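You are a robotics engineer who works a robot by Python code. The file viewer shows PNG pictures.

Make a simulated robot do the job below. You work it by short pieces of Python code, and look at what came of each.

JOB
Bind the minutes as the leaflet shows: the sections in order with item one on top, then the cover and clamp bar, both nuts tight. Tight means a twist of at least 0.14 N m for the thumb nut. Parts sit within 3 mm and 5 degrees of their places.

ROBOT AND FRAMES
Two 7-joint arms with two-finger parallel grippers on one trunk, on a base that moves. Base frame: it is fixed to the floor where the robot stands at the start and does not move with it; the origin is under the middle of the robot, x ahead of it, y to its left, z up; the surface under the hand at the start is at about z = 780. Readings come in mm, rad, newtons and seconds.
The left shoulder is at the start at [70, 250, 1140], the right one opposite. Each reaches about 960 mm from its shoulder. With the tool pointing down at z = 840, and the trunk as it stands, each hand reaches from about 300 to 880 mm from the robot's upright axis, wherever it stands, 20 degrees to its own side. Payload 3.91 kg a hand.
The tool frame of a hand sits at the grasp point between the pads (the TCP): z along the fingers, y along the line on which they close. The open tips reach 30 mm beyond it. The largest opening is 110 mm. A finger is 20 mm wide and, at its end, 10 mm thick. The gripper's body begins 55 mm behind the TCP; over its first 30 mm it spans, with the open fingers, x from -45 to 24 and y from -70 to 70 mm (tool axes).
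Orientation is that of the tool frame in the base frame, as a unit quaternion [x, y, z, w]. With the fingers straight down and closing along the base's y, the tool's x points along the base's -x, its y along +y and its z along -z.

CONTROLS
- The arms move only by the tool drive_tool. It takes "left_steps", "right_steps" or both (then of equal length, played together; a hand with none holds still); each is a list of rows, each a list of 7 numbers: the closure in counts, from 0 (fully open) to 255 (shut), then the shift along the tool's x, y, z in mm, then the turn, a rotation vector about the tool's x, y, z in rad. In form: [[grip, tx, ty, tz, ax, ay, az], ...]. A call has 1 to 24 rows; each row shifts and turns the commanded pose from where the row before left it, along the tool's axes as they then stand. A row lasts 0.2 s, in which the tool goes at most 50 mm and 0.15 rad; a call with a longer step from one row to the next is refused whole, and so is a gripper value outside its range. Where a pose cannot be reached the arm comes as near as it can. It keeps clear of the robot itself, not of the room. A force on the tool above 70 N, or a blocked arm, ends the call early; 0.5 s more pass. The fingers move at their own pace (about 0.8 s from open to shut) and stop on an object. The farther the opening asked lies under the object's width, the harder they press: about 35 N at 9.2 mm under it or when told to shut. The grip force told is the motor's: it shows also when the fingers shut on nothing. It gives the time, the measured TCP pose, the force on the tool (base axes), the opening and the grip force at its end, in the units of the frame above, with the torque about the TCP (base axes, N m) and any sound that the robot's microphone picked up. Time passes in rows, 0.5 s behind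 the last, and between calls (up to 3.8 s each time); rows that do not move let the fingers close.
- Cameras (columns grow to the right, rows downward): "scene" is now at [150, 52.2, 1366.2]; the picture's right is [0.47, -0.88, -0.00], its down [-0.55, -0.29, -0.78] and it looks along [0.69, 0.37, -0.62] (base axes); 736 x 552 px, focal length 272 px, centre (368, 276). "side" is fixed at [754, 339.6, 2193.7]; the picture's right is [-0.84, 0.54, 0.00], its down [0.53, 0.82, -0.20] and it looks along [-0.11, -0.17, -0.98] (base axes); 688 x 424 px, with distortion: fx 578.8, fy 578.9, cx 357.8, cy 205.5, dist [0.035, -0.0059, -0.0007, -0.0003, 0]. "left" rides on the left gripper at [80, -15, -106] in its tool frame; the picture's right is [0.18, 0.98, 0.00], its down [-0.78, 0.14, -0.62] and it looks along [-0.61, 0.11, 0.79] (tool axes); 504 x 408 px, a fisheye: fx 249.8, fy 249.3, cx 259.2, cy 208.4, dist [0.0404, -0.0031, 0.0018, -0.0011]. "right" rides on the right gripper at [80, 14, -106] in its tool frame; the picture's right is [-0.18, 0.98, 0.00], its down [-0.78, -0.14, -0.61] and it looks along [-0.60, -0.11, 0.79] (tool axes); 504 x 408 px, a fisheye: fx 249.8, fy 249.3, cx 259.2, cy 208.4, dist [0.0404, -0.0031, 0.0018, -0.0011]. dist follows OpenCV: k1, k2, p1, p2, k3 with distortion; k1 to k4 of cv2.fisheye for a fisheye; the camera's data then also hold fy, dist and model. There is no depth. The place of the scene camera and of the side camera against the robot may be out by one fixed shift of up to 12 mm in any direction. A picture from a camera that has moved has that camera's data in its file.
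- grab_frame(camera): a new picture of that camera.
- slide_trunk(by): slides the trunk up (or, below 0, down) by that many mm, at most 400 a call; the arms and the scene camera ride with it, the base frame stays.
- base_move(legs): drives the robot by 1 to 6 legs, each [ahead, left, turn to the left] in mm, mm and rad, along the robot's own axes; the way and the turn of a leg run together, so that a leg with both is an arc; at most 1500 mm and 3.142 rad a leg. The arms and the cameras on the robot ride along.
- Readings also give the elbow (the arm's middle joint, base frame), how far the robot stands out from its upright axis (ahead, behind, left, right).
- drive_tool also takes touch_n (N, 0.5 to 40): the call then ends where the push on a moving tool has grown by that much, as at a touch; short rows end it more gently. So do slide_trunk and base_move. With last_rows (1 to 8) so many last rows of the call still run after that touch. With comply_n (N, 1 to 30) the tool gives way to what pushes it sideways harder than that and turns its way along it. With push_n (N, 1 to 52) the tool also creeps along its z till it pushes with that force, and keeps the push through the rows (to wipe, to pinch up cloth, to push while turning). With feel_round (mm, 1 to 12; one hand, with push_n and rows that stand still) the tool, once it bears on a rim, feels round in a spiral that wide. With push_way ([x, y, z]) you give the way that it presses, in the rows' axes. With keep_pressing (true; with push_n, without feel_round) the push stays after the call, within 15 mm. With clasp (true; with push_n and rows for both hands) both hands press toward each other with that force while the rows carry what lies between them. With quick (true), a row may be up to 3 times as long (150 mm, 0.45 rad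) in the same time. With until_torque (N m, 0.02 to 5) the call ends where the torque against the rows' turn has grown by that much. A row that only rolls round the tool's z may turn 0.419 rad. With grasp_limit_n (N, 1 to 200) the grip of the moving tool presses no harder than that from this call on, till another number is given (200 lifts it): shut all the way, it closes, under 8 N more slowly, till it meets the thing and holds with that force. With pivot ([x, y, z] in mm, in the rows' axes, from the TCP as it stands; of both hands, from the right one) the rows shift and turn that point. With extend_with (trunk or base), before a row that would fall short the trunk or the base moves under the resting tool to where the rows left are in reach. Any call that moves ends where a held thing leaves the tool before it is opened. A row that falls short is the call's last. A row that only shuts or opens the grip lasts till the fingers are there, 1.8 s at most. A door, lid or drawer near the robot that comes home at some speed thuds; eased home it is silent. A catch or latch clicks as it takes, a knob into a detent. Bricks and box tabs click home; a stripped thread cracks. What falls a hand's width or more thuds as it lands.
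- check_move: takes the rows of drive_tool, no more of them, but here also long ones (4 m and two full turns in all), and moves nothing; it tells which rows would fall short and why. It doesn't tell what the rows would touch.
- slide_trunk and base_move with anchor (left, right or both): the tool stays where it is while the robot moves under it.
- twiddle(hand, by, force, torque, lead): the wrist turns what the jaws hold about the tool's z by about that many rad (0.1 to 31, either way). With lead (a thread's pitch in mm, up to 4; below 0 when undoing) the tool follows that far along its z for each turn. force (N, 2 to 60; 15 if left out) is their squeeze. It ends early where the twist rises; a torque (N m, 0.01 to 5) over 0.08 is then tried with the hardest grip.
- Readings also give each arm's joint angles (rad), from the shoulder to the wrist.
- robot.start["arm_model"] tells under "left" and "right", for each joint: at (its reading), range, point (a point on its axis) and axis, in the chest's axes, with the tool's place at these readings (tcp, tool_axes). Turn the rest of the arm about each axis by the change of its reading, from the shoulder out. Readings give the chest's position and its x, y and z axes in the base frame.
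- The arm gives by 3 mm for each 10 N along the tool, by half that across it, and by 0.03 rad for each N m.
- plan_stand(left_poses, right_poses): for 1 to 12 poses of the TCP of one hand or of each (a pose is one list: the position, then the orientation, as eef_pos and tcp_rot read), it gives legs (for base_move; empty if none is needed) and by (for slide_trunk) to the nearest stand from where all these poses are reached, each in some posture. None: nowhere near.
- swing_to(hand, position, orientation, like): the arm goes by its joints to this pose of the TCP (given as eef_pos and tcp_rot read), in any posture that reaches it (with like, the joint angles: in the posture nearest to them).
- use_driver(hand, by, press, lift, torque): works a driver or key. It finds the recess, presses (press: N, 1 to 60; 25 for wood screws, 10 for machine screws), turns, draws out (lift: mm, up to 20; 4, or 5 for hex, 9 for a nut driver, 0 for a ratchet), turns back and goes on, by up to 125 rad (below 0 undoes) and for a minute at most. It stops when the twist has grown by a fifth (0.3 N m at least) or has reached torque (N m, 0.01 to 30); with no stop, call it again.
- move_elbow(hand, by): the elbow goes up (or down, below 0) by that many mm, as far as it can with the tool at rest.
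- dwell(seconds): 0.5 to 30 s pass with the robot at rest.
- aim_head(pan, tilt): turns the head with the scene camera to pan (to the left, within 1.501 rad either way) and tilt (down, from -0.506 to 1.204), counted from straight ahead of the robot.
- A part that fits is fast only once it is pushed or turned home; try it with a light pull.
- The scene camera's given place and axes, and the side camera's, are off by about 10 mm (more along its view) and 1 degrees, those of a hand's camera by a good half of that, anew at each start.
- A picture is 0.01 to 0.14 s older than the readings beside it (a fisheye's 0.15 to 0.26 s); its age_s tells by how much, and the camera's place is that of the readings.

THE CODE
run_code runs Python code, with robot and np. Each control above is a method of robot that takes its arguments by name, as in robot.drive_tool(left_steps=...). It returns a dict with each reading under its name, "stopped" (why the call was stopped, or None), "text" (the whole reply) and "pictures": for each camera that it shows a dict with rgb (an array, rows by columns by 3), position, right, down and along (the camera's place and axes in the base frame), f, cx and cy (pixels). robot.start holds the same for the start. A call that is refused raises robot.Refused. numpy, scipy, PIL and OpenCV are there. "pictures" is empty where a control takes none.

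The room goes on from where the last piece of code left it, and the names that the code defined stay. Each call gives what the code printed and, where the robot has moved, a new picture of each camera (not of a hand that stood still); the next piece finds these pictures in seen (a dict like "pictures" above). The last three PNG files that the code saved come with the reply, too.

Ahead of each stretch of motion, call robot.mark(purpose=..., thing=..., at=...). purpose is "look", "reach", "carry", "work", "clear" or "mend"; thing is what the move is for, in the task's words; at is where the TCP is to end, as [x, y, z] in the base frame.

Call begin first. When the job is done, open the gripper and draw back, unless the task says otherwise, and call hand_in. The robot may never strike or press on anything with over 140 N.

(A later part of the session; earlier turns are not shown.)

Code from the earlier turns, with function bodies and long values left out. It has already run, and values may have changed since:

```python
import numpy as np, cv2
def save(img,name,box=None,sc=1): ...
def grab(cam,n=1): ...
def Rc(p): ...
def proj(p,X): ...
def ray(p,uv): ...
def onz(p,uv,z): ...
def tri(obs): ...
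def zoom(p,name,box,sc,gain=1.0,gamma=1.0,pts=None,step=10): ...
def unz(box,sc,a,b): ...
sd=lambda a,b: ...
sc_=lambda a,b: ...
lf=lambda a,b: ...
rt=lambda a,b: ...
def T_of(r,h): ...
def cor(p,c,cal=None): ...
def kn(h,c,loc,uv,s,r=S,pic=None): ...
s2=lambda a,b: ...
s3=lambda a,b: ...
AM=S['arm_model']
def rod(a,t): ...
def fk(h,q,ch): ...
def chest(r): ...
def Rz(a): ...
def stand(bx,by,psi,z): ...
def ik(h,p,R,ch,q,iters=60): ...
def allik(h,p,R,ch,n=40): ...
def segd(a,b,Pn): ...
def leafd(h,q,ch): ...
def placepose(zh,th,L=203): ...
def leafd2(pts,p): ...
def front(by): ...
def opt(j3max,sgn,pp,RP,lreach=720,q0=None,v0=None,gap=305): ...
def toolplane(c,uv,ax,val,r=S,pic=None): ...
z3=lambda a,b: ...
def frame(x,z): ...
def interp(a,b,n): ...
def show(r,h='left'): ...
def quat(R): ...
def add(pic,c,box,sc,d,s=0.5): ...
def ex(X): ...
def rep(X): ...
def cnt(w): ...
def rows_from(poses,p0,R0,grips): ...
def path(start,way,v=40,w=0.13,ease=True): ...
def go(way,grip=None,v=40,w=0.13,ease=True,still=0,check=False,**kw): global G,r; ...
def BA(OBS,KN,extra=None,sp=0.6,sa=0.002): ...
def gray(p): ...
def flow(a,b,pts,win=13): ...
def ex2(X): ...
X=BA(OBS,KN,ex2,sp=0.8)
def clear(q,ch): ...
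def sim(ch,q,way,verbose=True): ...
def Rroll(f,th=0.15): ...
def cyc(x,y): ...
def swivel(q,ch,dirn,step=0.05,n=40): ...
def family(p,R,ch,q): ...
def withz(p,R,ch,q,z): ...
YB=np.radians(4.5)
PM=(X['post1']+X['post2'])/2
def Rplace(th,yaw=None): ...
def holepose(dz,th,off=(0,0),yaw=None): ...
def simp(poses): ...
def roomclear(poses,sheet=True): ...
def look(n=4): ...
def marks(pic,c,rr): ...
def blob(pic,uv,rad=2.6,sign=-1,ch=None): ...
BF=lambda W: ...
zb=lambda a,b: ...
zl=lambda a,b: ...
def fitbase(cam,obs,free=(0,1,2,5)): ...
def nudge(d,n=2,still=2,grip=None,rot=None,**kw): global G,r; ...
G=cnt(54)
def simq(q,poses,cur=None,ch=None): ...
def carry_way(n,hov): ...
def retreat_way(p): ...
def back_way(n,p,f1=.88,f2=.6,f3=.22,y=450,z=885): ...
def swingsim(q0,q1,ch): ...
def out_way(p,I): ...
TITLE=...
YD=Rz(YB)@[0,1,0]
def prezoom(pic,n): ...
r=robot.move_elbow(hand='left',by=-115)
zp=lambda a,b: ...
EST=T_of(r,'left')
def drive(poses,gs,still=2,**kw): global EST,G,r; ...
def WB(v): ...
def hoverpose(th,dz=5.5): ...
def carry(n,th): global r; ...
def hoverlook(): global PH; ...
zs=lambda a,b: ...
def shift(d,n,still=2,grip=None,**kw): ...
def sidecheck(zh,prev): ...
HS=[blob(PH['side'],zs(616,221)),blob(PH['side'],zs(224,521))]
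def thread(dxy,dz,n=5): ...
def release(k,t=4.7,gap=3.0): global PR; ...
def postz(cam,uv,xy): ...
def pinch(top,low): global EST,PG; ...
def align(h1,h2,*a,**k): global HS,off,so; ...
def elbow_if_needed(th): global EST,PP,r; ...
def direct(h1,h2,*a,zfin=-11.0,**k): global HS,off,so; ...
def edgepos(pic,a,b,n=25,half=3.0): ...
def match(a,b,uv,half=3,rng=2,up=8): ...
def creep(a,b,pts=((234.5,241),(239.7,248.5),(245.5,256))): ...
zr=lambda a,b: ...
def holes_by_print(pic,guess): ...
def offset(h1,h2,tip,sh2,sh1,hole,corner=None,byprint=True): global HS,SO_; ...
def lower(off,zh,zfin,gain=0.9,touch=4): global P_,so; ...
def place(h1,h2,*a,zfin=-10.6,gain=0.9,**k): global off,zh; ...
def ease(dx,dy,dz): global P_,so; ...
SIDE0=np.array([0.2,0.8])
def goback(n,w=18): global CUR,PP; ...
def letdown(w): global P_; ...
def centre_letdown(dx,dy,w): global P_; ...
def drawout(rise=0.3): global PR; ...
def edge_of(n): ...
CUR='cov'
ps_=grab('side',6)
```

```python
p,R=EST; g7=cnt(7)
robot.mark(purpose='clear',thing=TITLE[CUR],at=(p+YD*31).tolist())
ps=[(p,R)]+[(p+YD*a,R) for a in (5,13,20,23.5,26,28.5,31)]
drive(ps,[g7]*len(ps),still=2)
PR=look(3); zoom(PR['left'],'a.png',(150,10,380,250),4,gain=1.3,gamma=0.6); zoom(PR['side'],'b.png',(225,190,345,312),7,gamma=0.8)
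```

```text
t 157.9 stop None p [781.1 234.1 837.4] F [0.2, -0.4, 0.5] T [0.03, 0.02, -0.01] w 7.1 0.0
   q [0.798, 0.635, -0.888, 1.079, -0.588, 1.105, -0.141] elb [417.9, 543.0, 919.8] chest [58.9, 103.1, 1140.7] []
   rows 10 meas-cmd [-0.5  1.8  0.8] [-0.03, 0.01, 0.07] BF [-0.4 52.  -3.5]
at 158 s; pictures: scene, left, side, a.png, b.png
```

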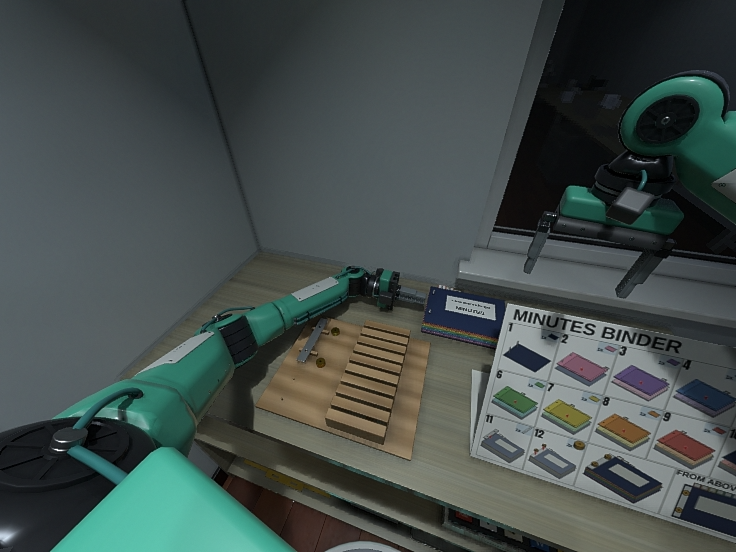

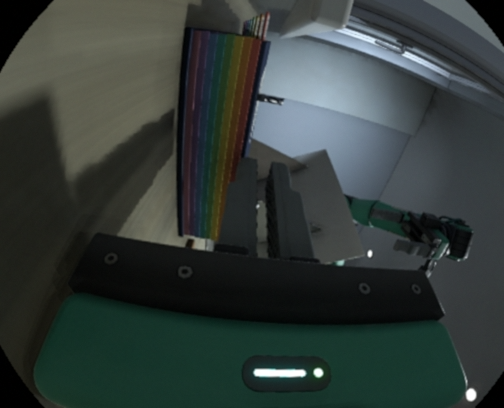

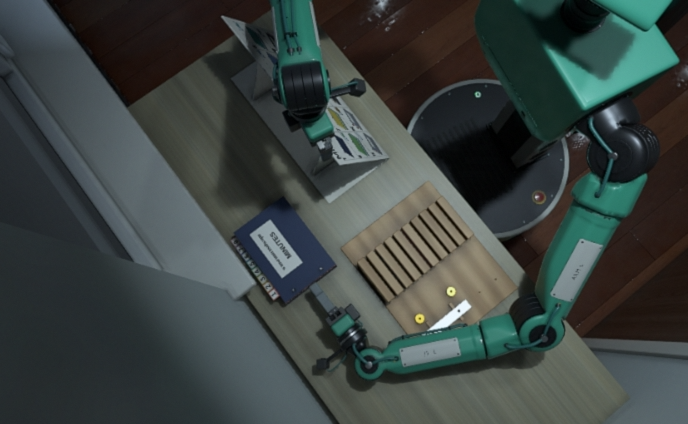

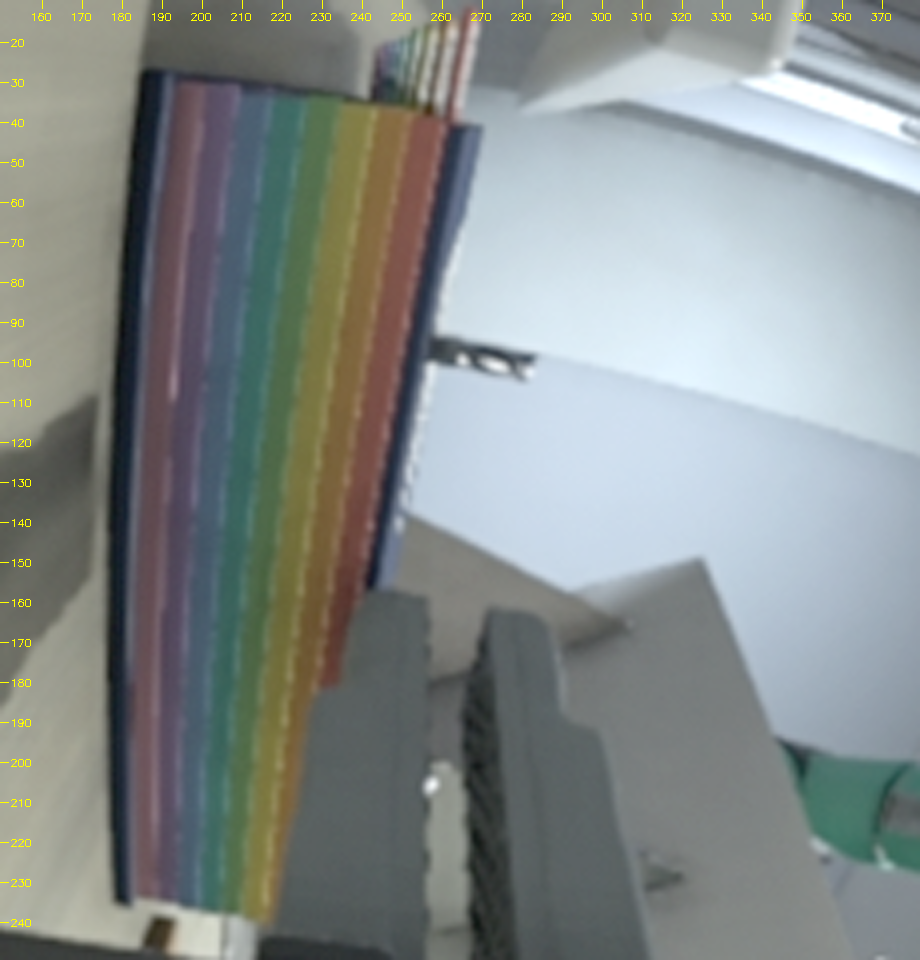

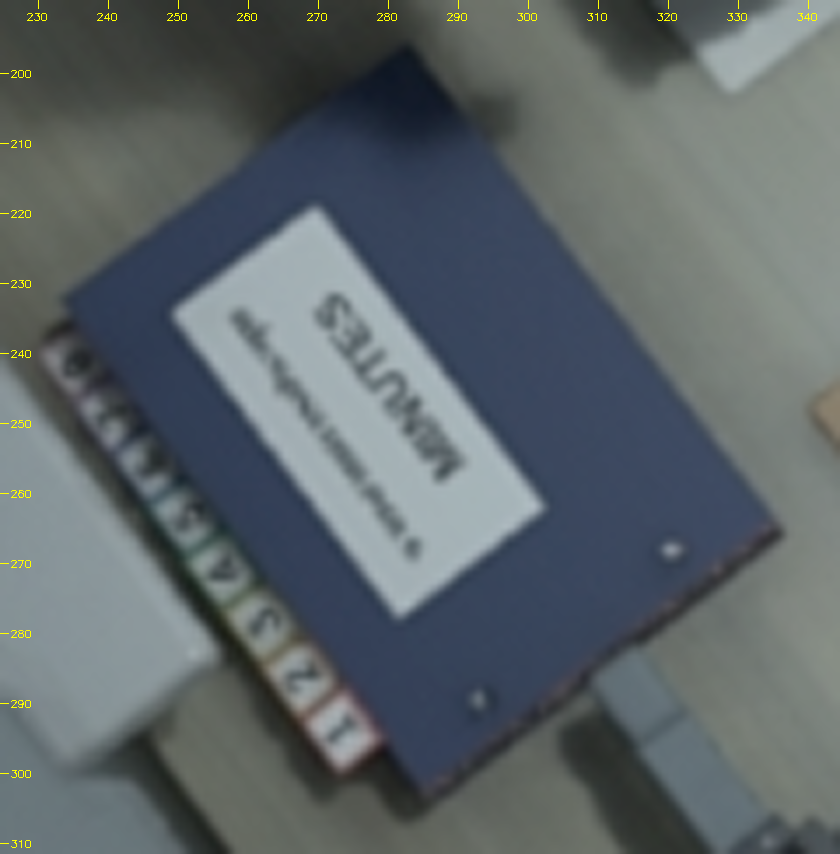

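```python
S=grab('scene',8); SD=grab('side',8)
zoom(S,'a.png',(470,400,736,552),4,gamma=0.8)
zoom(S,'b.png',(280,305,360,380),12,gamma=0.7)
zoom(SD,'c.png',(400,270,490,345),11,gamma=0.9)
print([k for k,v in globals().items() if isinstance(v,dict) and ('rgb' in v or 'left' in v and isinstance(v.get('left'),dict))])
```

```text
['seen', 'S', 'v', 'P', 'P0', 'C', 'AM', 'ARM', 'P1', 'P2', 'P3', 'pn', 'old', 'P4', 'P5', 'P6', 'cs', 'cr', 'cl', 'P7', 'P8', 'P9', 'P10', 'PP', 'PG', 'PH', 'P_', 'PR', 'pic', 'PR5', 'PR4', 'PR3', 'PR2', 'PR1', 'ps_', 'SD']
at 158 s; pictures: a.png, b.png, c.png
```

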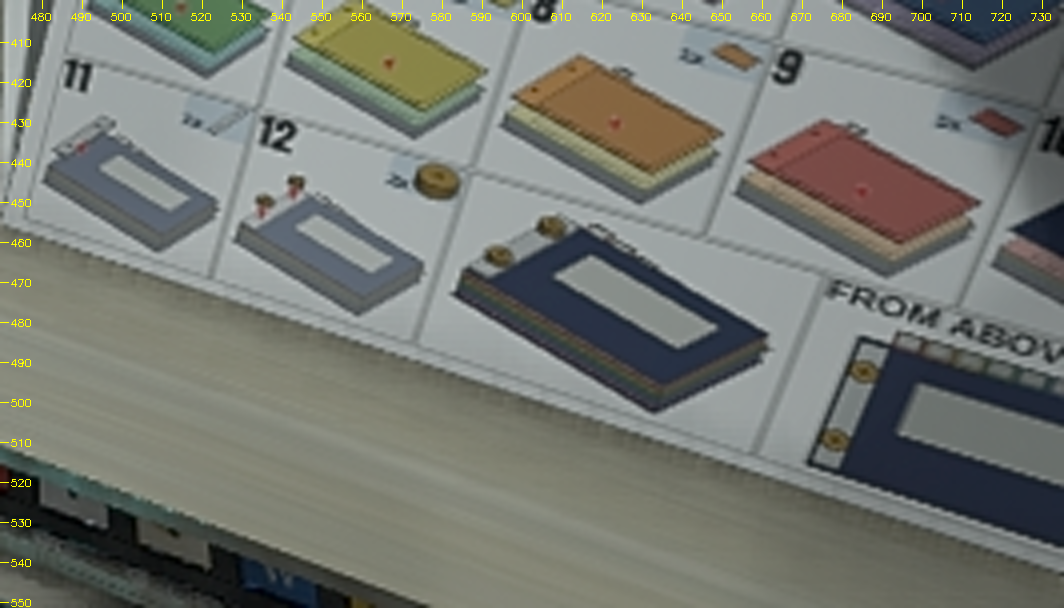

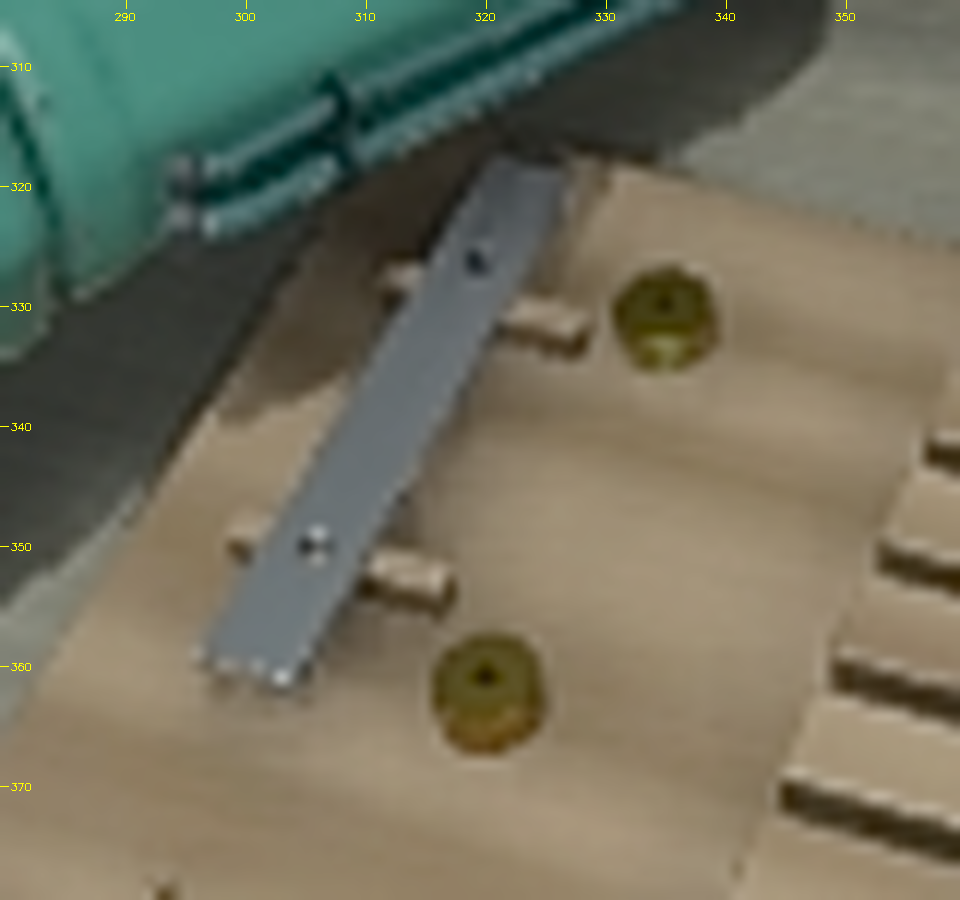

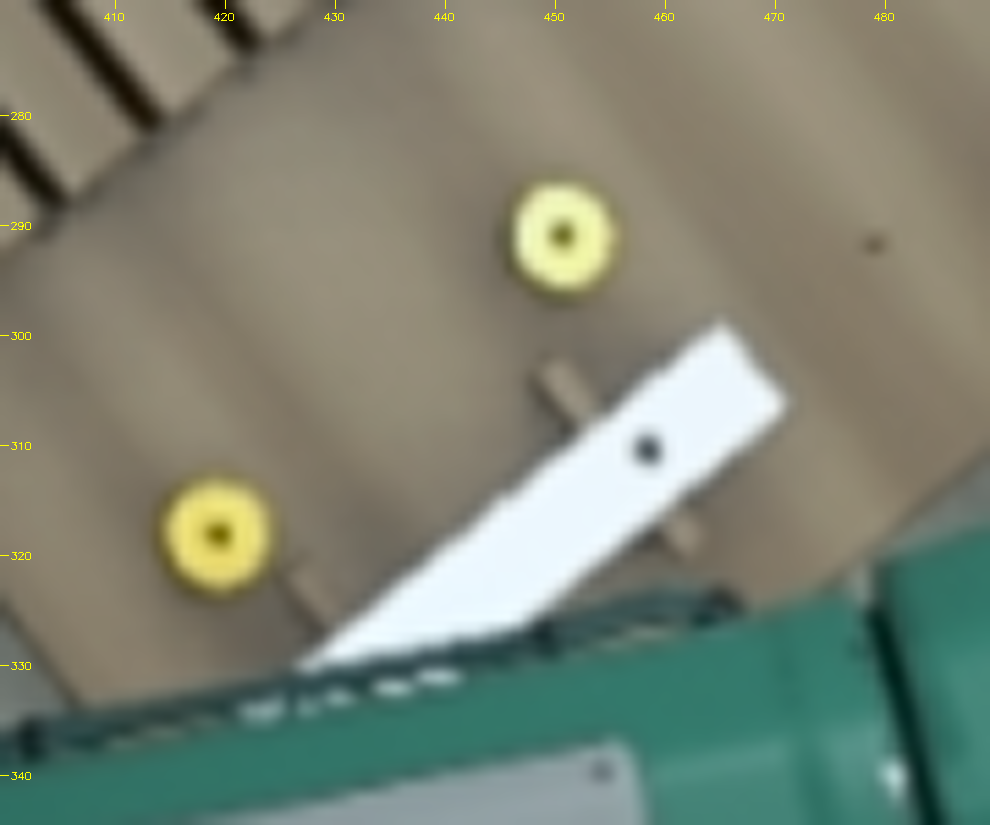

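```python
def RD(phi): return Rz(np.radians(phi))@np.diag([1.,-1,-1])
BAR=(X['bh1']+X['bh2'])/2; print(BAR)
for f in AM['left'] if isinstance(AM['left'],list) else [AM['left']]: print(str(f)[:900])
q0=np.array(r['left_joint angles']); ch=chest(r)
def legs(q,cur,L):
    for name,way in L:
        ps=path(cur,way,v=45,w=0.14); print(name,len(ps)); q=simq(q,ps,cur=cur)
        if q is None: return
        cur=ps[-1]
    return q
cur=fk('left',q0,ch)[:2]
Rm=Rplace(np.radians(45))
legs(q0,cur,[('bar',[((715,330,895),Rm),((567,442,875),RD(4.8))]),('down',[((567,442,826),RD(4.8))]),('posts',[((580,425,885),RD(4.8)),((785,183,885),RD(4.5))]),('dn',[((785,183,855),RD(4.5))]),
 ('nut1',[((760,215,890),RD(15)),((516,392,860),RD(90))]),('dn',[((516,392,820),RD(90))]),('p1',[((530,375,885),RD(90)),((746,180,880),RD(90))]),('tw',[((746,180,860),RD(0))]),('bk',[((746,180,860),RD(90))]),
 ('nut2',[((730,205,890),RD(100)),((614,403,860),RD(160))]),('dn',[((614,403,820),RD(160))]),('p2',[((630,385,885),RD(160)),((825,187,880),RD(160))]),('tw',[((825,187,860),RD(70))])])
```

```text
[567.4 442.6 802.3]
{'at': [0.71506, 1.28282, -0.34208, 1.89909, 1.47847, -2.00678, 0.4564], 'range': [[-1.15192, 2.96706], [-0.40143, 2.56563], [-2.56563, 2.56563], [0.03491, 2.51327], [-2.86234, 2.86234], [-2.00713, 2.00713], [-3.00197, 3.00197]], 'point': [[65.9, 172.7, 0.8], [65.9, 248.3, 0.9], [88.3, 363.4, -24.5], [159.1, 630.1, -76.4], [264.6, 600.3, -27.6], [468.8, 499.7, 79.7], [469.1, 499.8, 24.7]], 'axis': [[0.0, -1.0, -0.0015], [0.7527, -0.001, 0.6583], [-0.1869, -0.9592, 0.2123], [0.3421, -0.2662, -0.9012], [-0.8115, 0.3999, -0.4262], [-0.4402, -0.8979, -0.0043], [-0.0058, -0.002, 1.0]], 'slides': [False, False, False, False, False, False, False], 'tcp': [469.9, 500.0, -110.3], 'tool_axes': [[-1.0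, -0.0005, -0.0058], [-0.0005, 1.0, 0.002], [0.0058, 0.002, -1.0]]}
bar 12
   q [1.27, 1.3, -1.43, 2.05, -1.72, 1.47, 0.94] elbow [ 312.  708. 1105.] clear [50. 38. 46.] max dq 0.12
down 3
   q [1.19, 1.27, -1.48, 2.01, -1.79, 1.37, 0.95] elbow [ 317.  704. 1093.] clear [ 66. 194.  46.] max dq 0.05
posts 13
   q [1.4, 0.43, -1.44, 1.2, -1.74, 1.57, 0.95] elbow [ 531.  452. 1080.] clear [ 70. 201.  50.] max dq 0.16
dn 2
   q [1.36, 0.42, -1.45, 1.18, -1.76, 1.53, 0.94] elbow [ 529.  450. 1066.] clear [ 78. 223. 319.] max dq 0.02
nut1 12
   q [1.16, 1.26, -1.39, 2.22, -1.79, 1.48, 2.63] elbow [ 318.  703. 1089.] clear [ 75. 228.  51.] max dq 0.17
dn 2
   q [1.1, 1.24, -1.43, 2.18, -1.87, 1.41, 2.63] elbow [ 321.  700. 1077.] clear [ 37. 188.  51.] max dq 0.04
p1 12
   q [1.34, 0.48, -1.39, 1.37, -1.78, 1.6, 2.54] elbow [ 521.  474. 1062.] clear [ 43. 195.  54.] max dq 0.17
tw 13
   q [1.37, 0.49, -1.48, 1.36, -1.75, 1.53, 0.97] elbow [ 522.  474. 1069.] clear [ 81. 225. 296.] max dq 0.13
bk 13
   q [1.32, 0.48, -1.39, 1.36, -1.8, 1.58, 2.53] elbow [ 519.  473. 1052.] clear [ 71. 215. 296.] max dq 0.13
nut2 10
   fail at [698.7 256.3 889.2]
at 158 s; pictures: none, as the robot has not moved
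```

```python
p,R=EST
goal=np.array([567.4,442.6,827.0]); RB=RD(4.8)
way=[(p+[-8,20,22],Rplace(np.radians(11))),((712,335,893),Rplace(np.radians(45))),((600,425,880),Rplace(np.radians(82))),(goal+[1,-1,26],RB),(goal,RB)]
ps=path(EST,way,v=42,w=0.135); print(len(ps)); rc=roomclear(ps,False); print(rc[:,2:].round().T.tolist()); q=simp(ps)
if q is not None and rc[:,4].min()>783:
    robot.mark(purpose='reach',thing='clamp bar',at=goal.tolist())
    gs=list(np.round(np.linspace(G,cnt(44),6)))+[cnt(44)]*(len(ps)-6)
    drive(ps,gs,still=1)
    PB=look(3); zoom(PB['left'],'a.png',(130,60,390,270),4,gain=1.2,gamma=0.7)
```

```text
13
[[36.0, 44.0, 54.0, 66.0, 80.0, 95.0, 113.0, 134.0, 156.0, 181.0, 208.0, 229.0, 229.0], [99.0, 99.0, 99.0, 99.0, 99.0, 99.0, 99.0, 99.0, 99.0, 99.0, 99.0, 99.0, 99.0], [804.0, 827.0, 848.0, 855.0, 859.0, 859.0, 858.0, 856.0, 853.0, 850.0, 844.0, 815.0, 797.0]]
end q [1.19, 1.28, -1.46, 2.03, -1.79, 1.39, 0.95] elbow [ 315.  705. 1092.] clear rack/table/wall [51. 39. 47.]
t 161.1 stop None p [567.5 443.3 827.2] F [0.0, -0.5, -0.3] T [-0.01, -0.05, 0.0] w 44.1 0.0
   q [1.22, 1.278, -1.497, 2.026, -1.784, 1.384, 0.949] elb [316.4, 706.8, 1093.8] chest [59.5, 103.6, 1139.0] []
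   rows 14 meas-cmd [0.1 0.7 0.2] [0.22, 0.12, -0.21] BF [-196.9  277.3  -13.7]
at 161 s; pictures: scene, left, side, a.png
```

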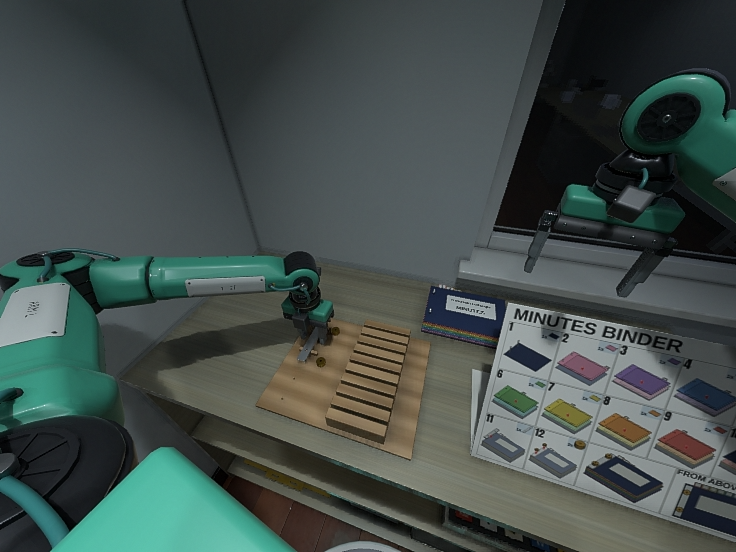

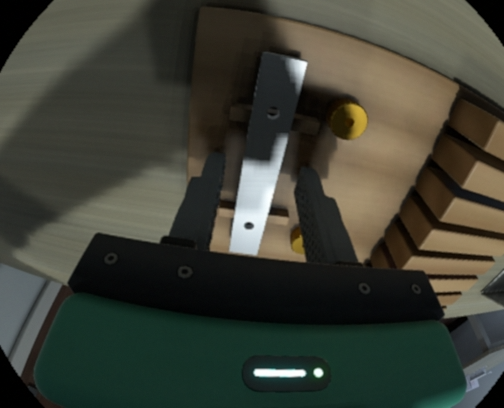

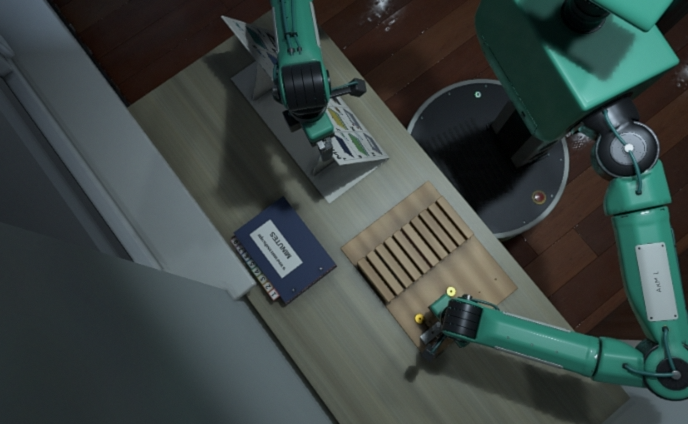

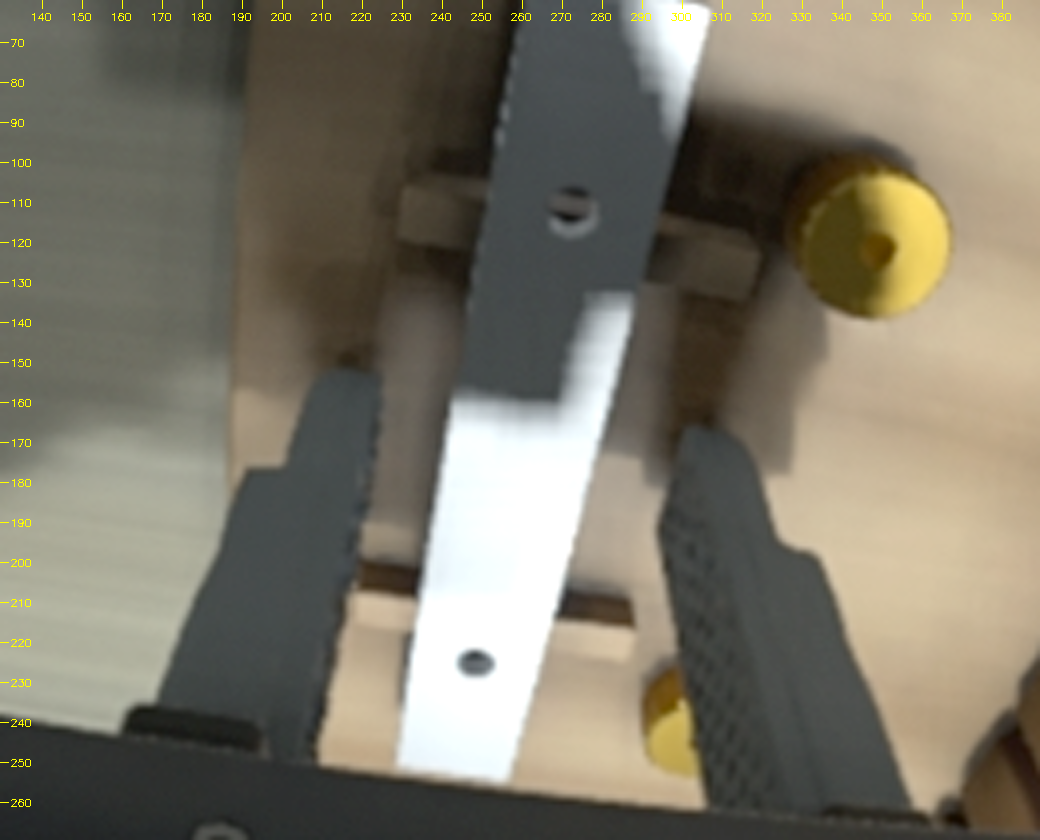

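```python
box=(130,60,390,270); cl=cor(PB['left'],'left'); p,R=T_of(r,'left')
u2=unz(box,4,572,212); u1=unz(box,4,476,663)
for zt in (23,24,25,26,27):
    a=toolplane('left',u2,2,zt,r,cl); b=toolplane('left',u1,2,zt,r,cl); print(zt,a,b,np.linalg.norm(a-b).round(2))
un=unz(box,4,877,246)
print('nut2',onz(cl,un,799),[onz(cl,unz(box,4,*e),799) for e in((952,240),(803,243),(875,168),(875,319))])
print(tri([(cl,un),(cor(SD,'side'),blob(SD,unz((400,270,490,345),11,218,535)))]))
zoom(PB['left'],'a.png',(250,90,300,135),16,gain=2,gamma=0.8)
zoom(PB['left'],'b.png',(320,90,380,150),14,gain=1.3,gamma=0.6)
```

```text
23 [39.6 -0.2 23. ] [-39.5  -0.   23. ] 79.15
24 [39.4 -0.1 24. ] [-40.4   0.1  24. ] 79.77
25 [39.1  0.  25. ] [-41.3   0.2  25. ] 80.4
26 [38.8  0.2 26. ] [-42.2   0.3  26. ] 81.03
27 [38.5  0.3 27. ] [-43.2   0.4  27. ] 81.65
nut2 [613.7 403.8 799. ] [array([618.4, 393.5, 799. ]), array([610.6, 414.2, 799. ]), array([624.1, 408.7, 799. ]), array([603.3, 399.4, 799. ])]
(array([613.9, 403.6, 798.6]), [0.4, 0.1])
at 161 s; pictures: a.png, b.png
```

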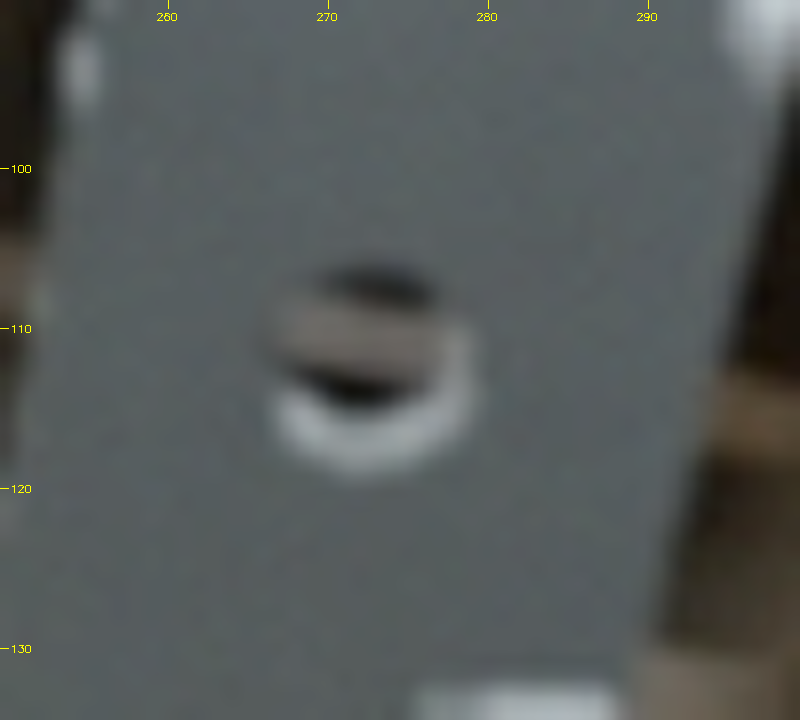

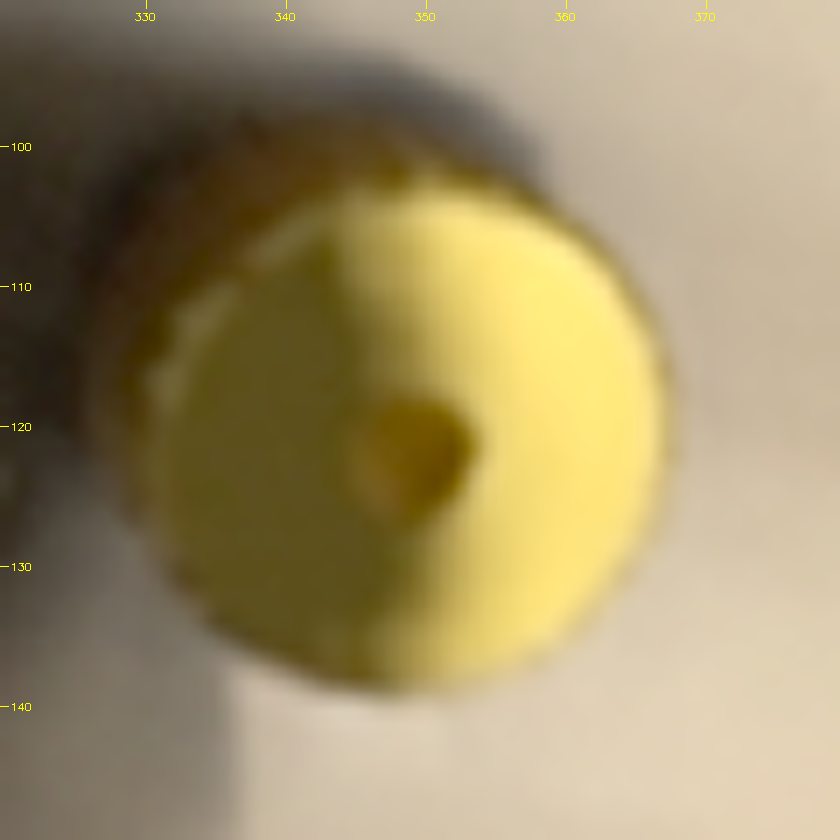

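```python
p,R=EST; pg=p+np.array([-0.5,0.9,-1.0])
robot.mark(purpose='reach',thing='clamp bar',at=pg.tolist())
drive([(pg,R),(pg,R)],[cnt(34),255],still=0)
if 17<r['left_grip_width']<26:
    PG=grab('left',3); cl=cor(PG,'left')
    goal=WB([0.8,0.9,0])+[0,0,30+5.5]; RB=RD(4.5)
    way=[(pg+[3,-3,25],R),((620,385,880),R),(goal+[-22,26,7],RB),(goal,RB)]
    ps=path(EST,way,v=42,w=0.135); print(len(ps)); print(roomclear(ps,False)[:,2].min()); q=simp(ps)
    robot.mark(purpose='carry',thing='clamp bar',at=goal.tolist())
    drive(ps,[255]*len(ps),still=2)
    PH=look(4); zoom(PH['left'],'a.png',(150,20,400,270),4,gain=1.2,gamma=0.7); zoom(PH['left'],'b.png',(250,90,300,135),16,gain=1.3,gamma=0.7); zoom(PH['left'],'c.png',(230,208,270,244),20,gain=1.0,gamma=0.9)
```

```text
t 161.8 stop None p [566.7 443.7 827.2] F [0.8, -0.2, 0.3] T [0.02, -0.02, 0.01] w 20.8 34.8
   q [1.216, 1.278, -1.496, 2.026, -1.782, 1.382, 0.956] elb [313.9, 705.8, 1092.6] chest [59.5, 103.5, 1139.0] []
   rows 2 meas-cmd [-0.2 -0.1  1.1] [0.13, 0.19, 0.33] BF [-197.7  277.8  -13.7]
10
32.381835346380626
end q [1.4, 0.43, -1.46, 1.21, -1.73, 1.55, 0.95] elbow [ 531.  453. 1078.] clear rack/table/wall [ 73. 205.  48.]
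t 164.9 stop None p [787.7 184.3 877. ] F [0.2, 0.0, 0.3] T [-0.02, -0.03, 0.02] w 20.8 35.3
   q [1.395, 0.436, -1.443, 1.218, -1.74, 1.557, 0.949] elb [527.7, 455.2, 1073.8] chest [59.5, 102.9, 1139.4] []
   rows 12 meas-cmd [1.4 1.  0.6] [-0.23, -0.01, -0.26] BF [ 2.3  1.8 36.1]
at 165 s; pictures: scene, left, side, a.png, b.png, c.png
```

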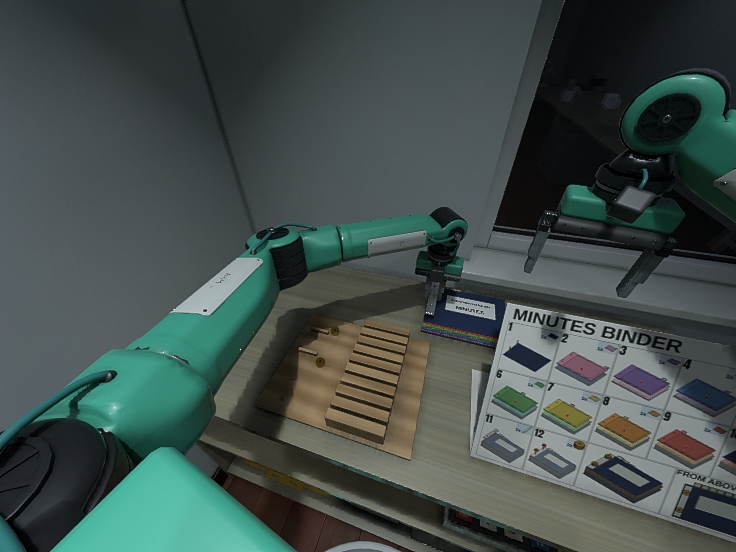

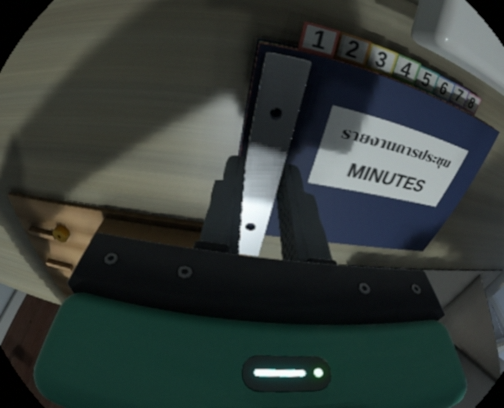

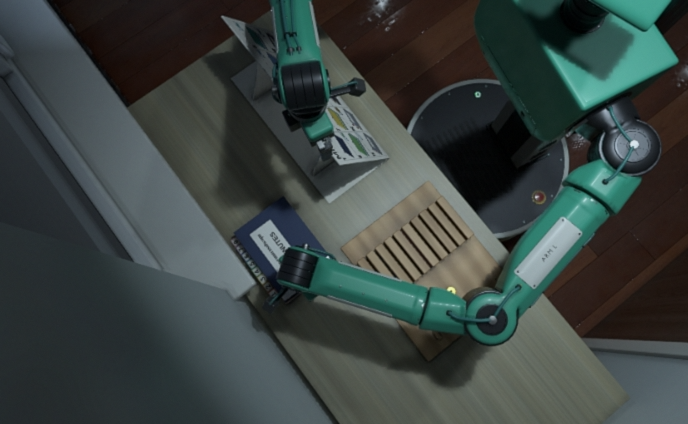

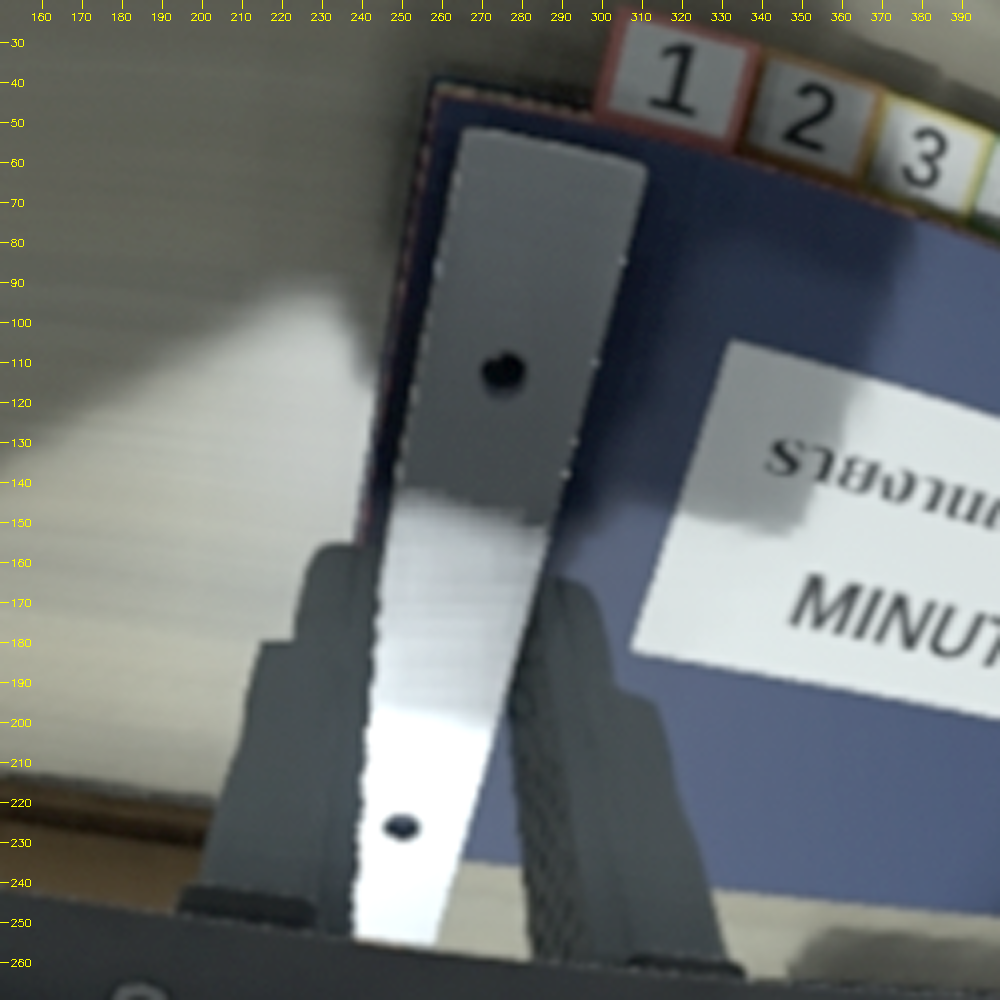

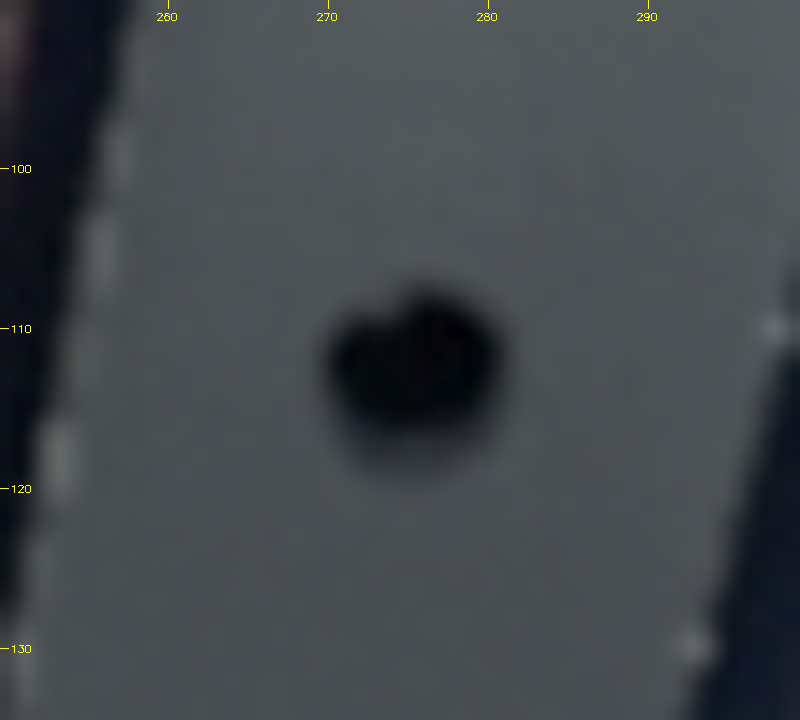

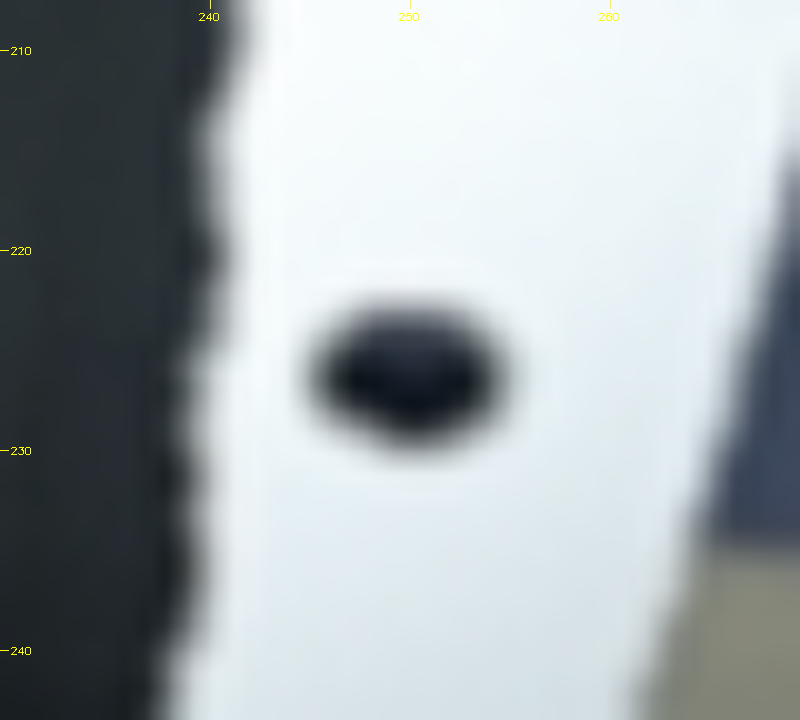

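```python
cl=cor(PH['left'],'left'); p,R=T_of(r,'left'); cs=cor(SD,'side')
u2=unz((250,90,300,135),16,415,381); u1=unz((230,208,270,244),20,410,379)
for zt in (23,24,25):
    a=toolplane('left',u2,2,zt,r,cl); b=toolplane('left',u1,2,zt,r,cl); print(zt,a,b,np.linalg.norm(a-b).round(2),BF(p+R@a),BF(p+R@b))
def corner(pic,uv,win=4):
    g=cv2.resize(gray(pic),None,fx=4,fy=4,interpolation=cv2.INTER_CUBIC); q=np.float32([(np.array(uv)+0.5)*4-0.5])
    return (cv2.cornerSubPix(g,q,(win*4,win*4),(3,3),(3,60,0.01))[0]+0.5)/4-0.5
def edge(pic,a,b,n=30,half=3,t0=0.1,t1=0.9,ch=None):
    im=pic['rgb'].astype(np.float32); im=im.mean(2) if ch is None else im[:,:,ch]
    a,b=np.array(a,float),np.array(b,float); d=(b-a)/np.linalg.norm(b-a); nn=np.array([-d[1],d[0]]); s=np.arange(-half,half+0.01,0.125); out=[]
    for t in np.linspace(t0,t1,n):
        c=a+(b-a)*t; P=c+s[:,None]*nn
        v=cv2.remap(im,P[None,:,0].astype(np.float32),P[None,:,1].astype(np.float32),cv2.INTER_CUBIC)[0]
        g=np.abs(np.gradient(v)); g=np.clip(g-0.3*g.max(),0,None); out.append(c+nn*(g*s).sum()/g.sum())
    return np.array(out)
ZC=PM[2]-16.7
def labelfit(pic,cam,cs4,half=3):
    out=[]
    for i in range(4):
        e=edge(pic,cs4[i],cs4[(i+1)%4],half=half); W=np.array([BF(onz(cam,u,ZC)) for u in e])[:,:2]
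        m=W.mean(0); d=np.linalg.svd(W-m)[2][0]; out.append((m,d))
    C=[]
    for i in range(4):
        (m1,d1),(m2,d2)=out[i-1],out[i]; t=np.linalg.solve(np.array([d1,-d2]).T,m2-m1); C.append(m1+d1*t[0])
    return np.array(C)
bx=(225,190,345,312)
Ls=labelfit(SD,cs,[unz(bx,7,*c) for c in((399,620),(547,507),(317,205),(171,314))],2.5); print('side label',Ls.round(1).tolist())
tp=[BF(onz(cs,blob(SD,unz(bx,7,*c),2.2,1),PM[2]-1)) for c in((671,549),(478,700))]; print('tips side',tp)
LL=labelfit(PH['left'],cl,[(332,104.3),(307.3,182.2),(436,207),(468,151)],4); print('left label',LL.round(1).tolist()); print((LL-Ls).round(1).tolist())
pp=np.array([proj(cl,WB([40+0.2,0.8,0])+[1.9*np.cos(a),1.9*np.sin(a),0])[0] for a in np.linspace(0,6.28,12)])
zoom(PH['left'],'a.png',(260,95,290,125),28,gain=3,gamma=0.7,pts=pp)
```

```text
23 [37.6  0.7 23. ] [-41.6   0.5  23. ] 79.23 [39.9  0.9 13.1] [-39.4   1.5  13.1]
24 [37.4  0.8 24. ] [-42.5   0.6  24. ] 79.87 [39.6  0.7 12.1] [-40.3   1.3  12.1]
25 [37.1  0.9 25. ] [-43.4   0.7  25. ] 80.5 [39.3  0.6 11.1] [-41.2   1.2  11.1]
side label [[46.3, -37.6], [-14.8, -37.6], [-14.8, -168.6], [46.1, -168.7]]
tips side [array([-39.5,   1.6,  -1. ]), array([40.6,  1.7, -1. ])]
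left label [[45.0, -36.9], [-15.4, -36.7], [-15.5, -167.4], [45.1, -167.6]]
[[-1.3, 0.7], [-0.7, 0.9], [-0.6, 1.1], [-1.0, 1.1]]
at 165 s; pictures: a.png
```

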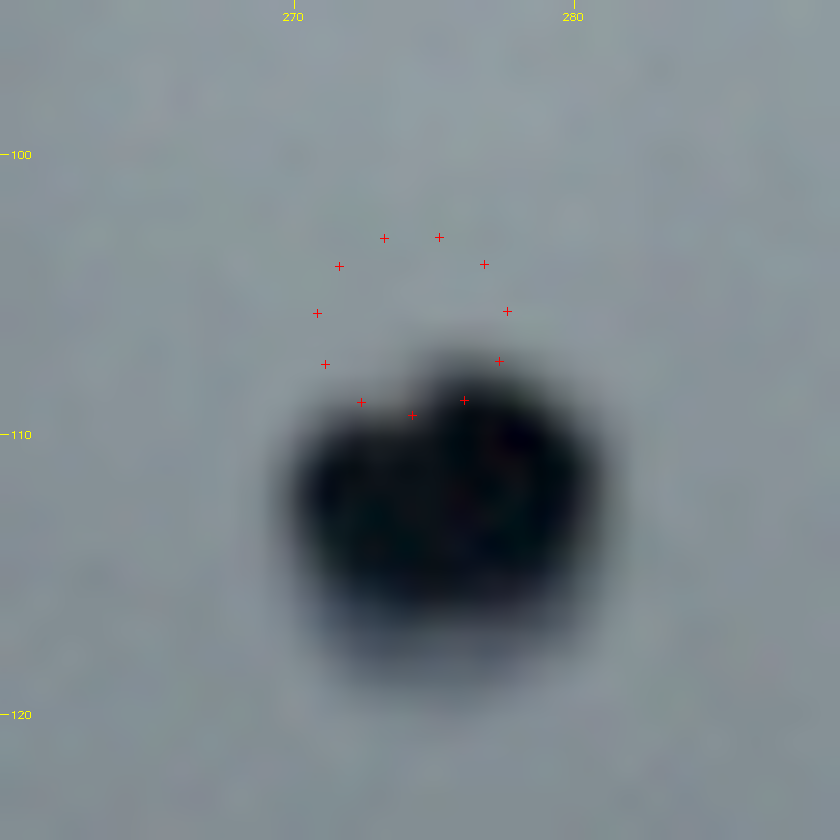

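```python
p,R=EST; R2=Rz(np.radians(0.4))@R; D=Rz(YB)@np.array([0.1,0.9,0])
ps=[(p+D-[0,0,1.8],R2),(p+D-[0,0,4.2],R2)]
robot.mark(purpose='carry',thing='clamp bar',at=ps[-1][0].tolist())
drive(ps,[255]*2,still=2)
def barcheck():
    global PL,cl
    PL=grab('left',6); cl=cor(PL,'left'); p,R=T_of(r,'left')
    c4=[proj(cl,WB([a-0.9,b+0.9,-16.7]))[0] for a,b in Ls]
    LL=labelfit(PL,cl,c4,4); d=LL-Ls; print('label diff',d.round(1).tolist())
    print('holes',BF(p+R@[37.35,0.8,24.2]),BF(p+R@[-42.65,0.6,24.2]),'posts mid',np.array([0.45,1.4])+d[:2].mean(0))
    pp=np.array([proj(cl,p+R@[37.35+1.9*np.cos(a),0.8+1.9*np.sin(a),(R.T@(PM-p))[2]])[0] for a in np.linspace(0,6.28,12)])
    zoom(PL,'a.png',(260,95,290,125),28,gain=3,gamma=0.7,pts=pp); zoom(PL,'b.png',(230,208,270,244),20,gain=1.0,gamma=0.7)
barcheck()
```

```text
t 165.8 stop None p [786.3 182.8 873. ] F [0.7, -0.1, -1.0] T [0.02, -0.01, 0.01] w 20.8 34.8
   q [1.388, 0.436, -1.445, 1.215, -1.744, 1.552, 0.956] elb [526.3, 456.7, 1072.5] chest [59.6, 102.9, 1139.4] []
   rows 4 meas-cmd [-0.6 -1.8  0.5] [-0.13, -0.12, -0.1] BF [ 0.7  0.4 32.1]
label diff [[-0.9, -0.1], [-0.1, 0.0], [0.1, 0.8], [-0.6, 0.7]]
holes [38.1 -0.3  7.9] [-41.9  -0.4   7.8] posts mid [-0.1  1.4]
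at 166 s; pictures: scene, left, side, a.png, b.png
```

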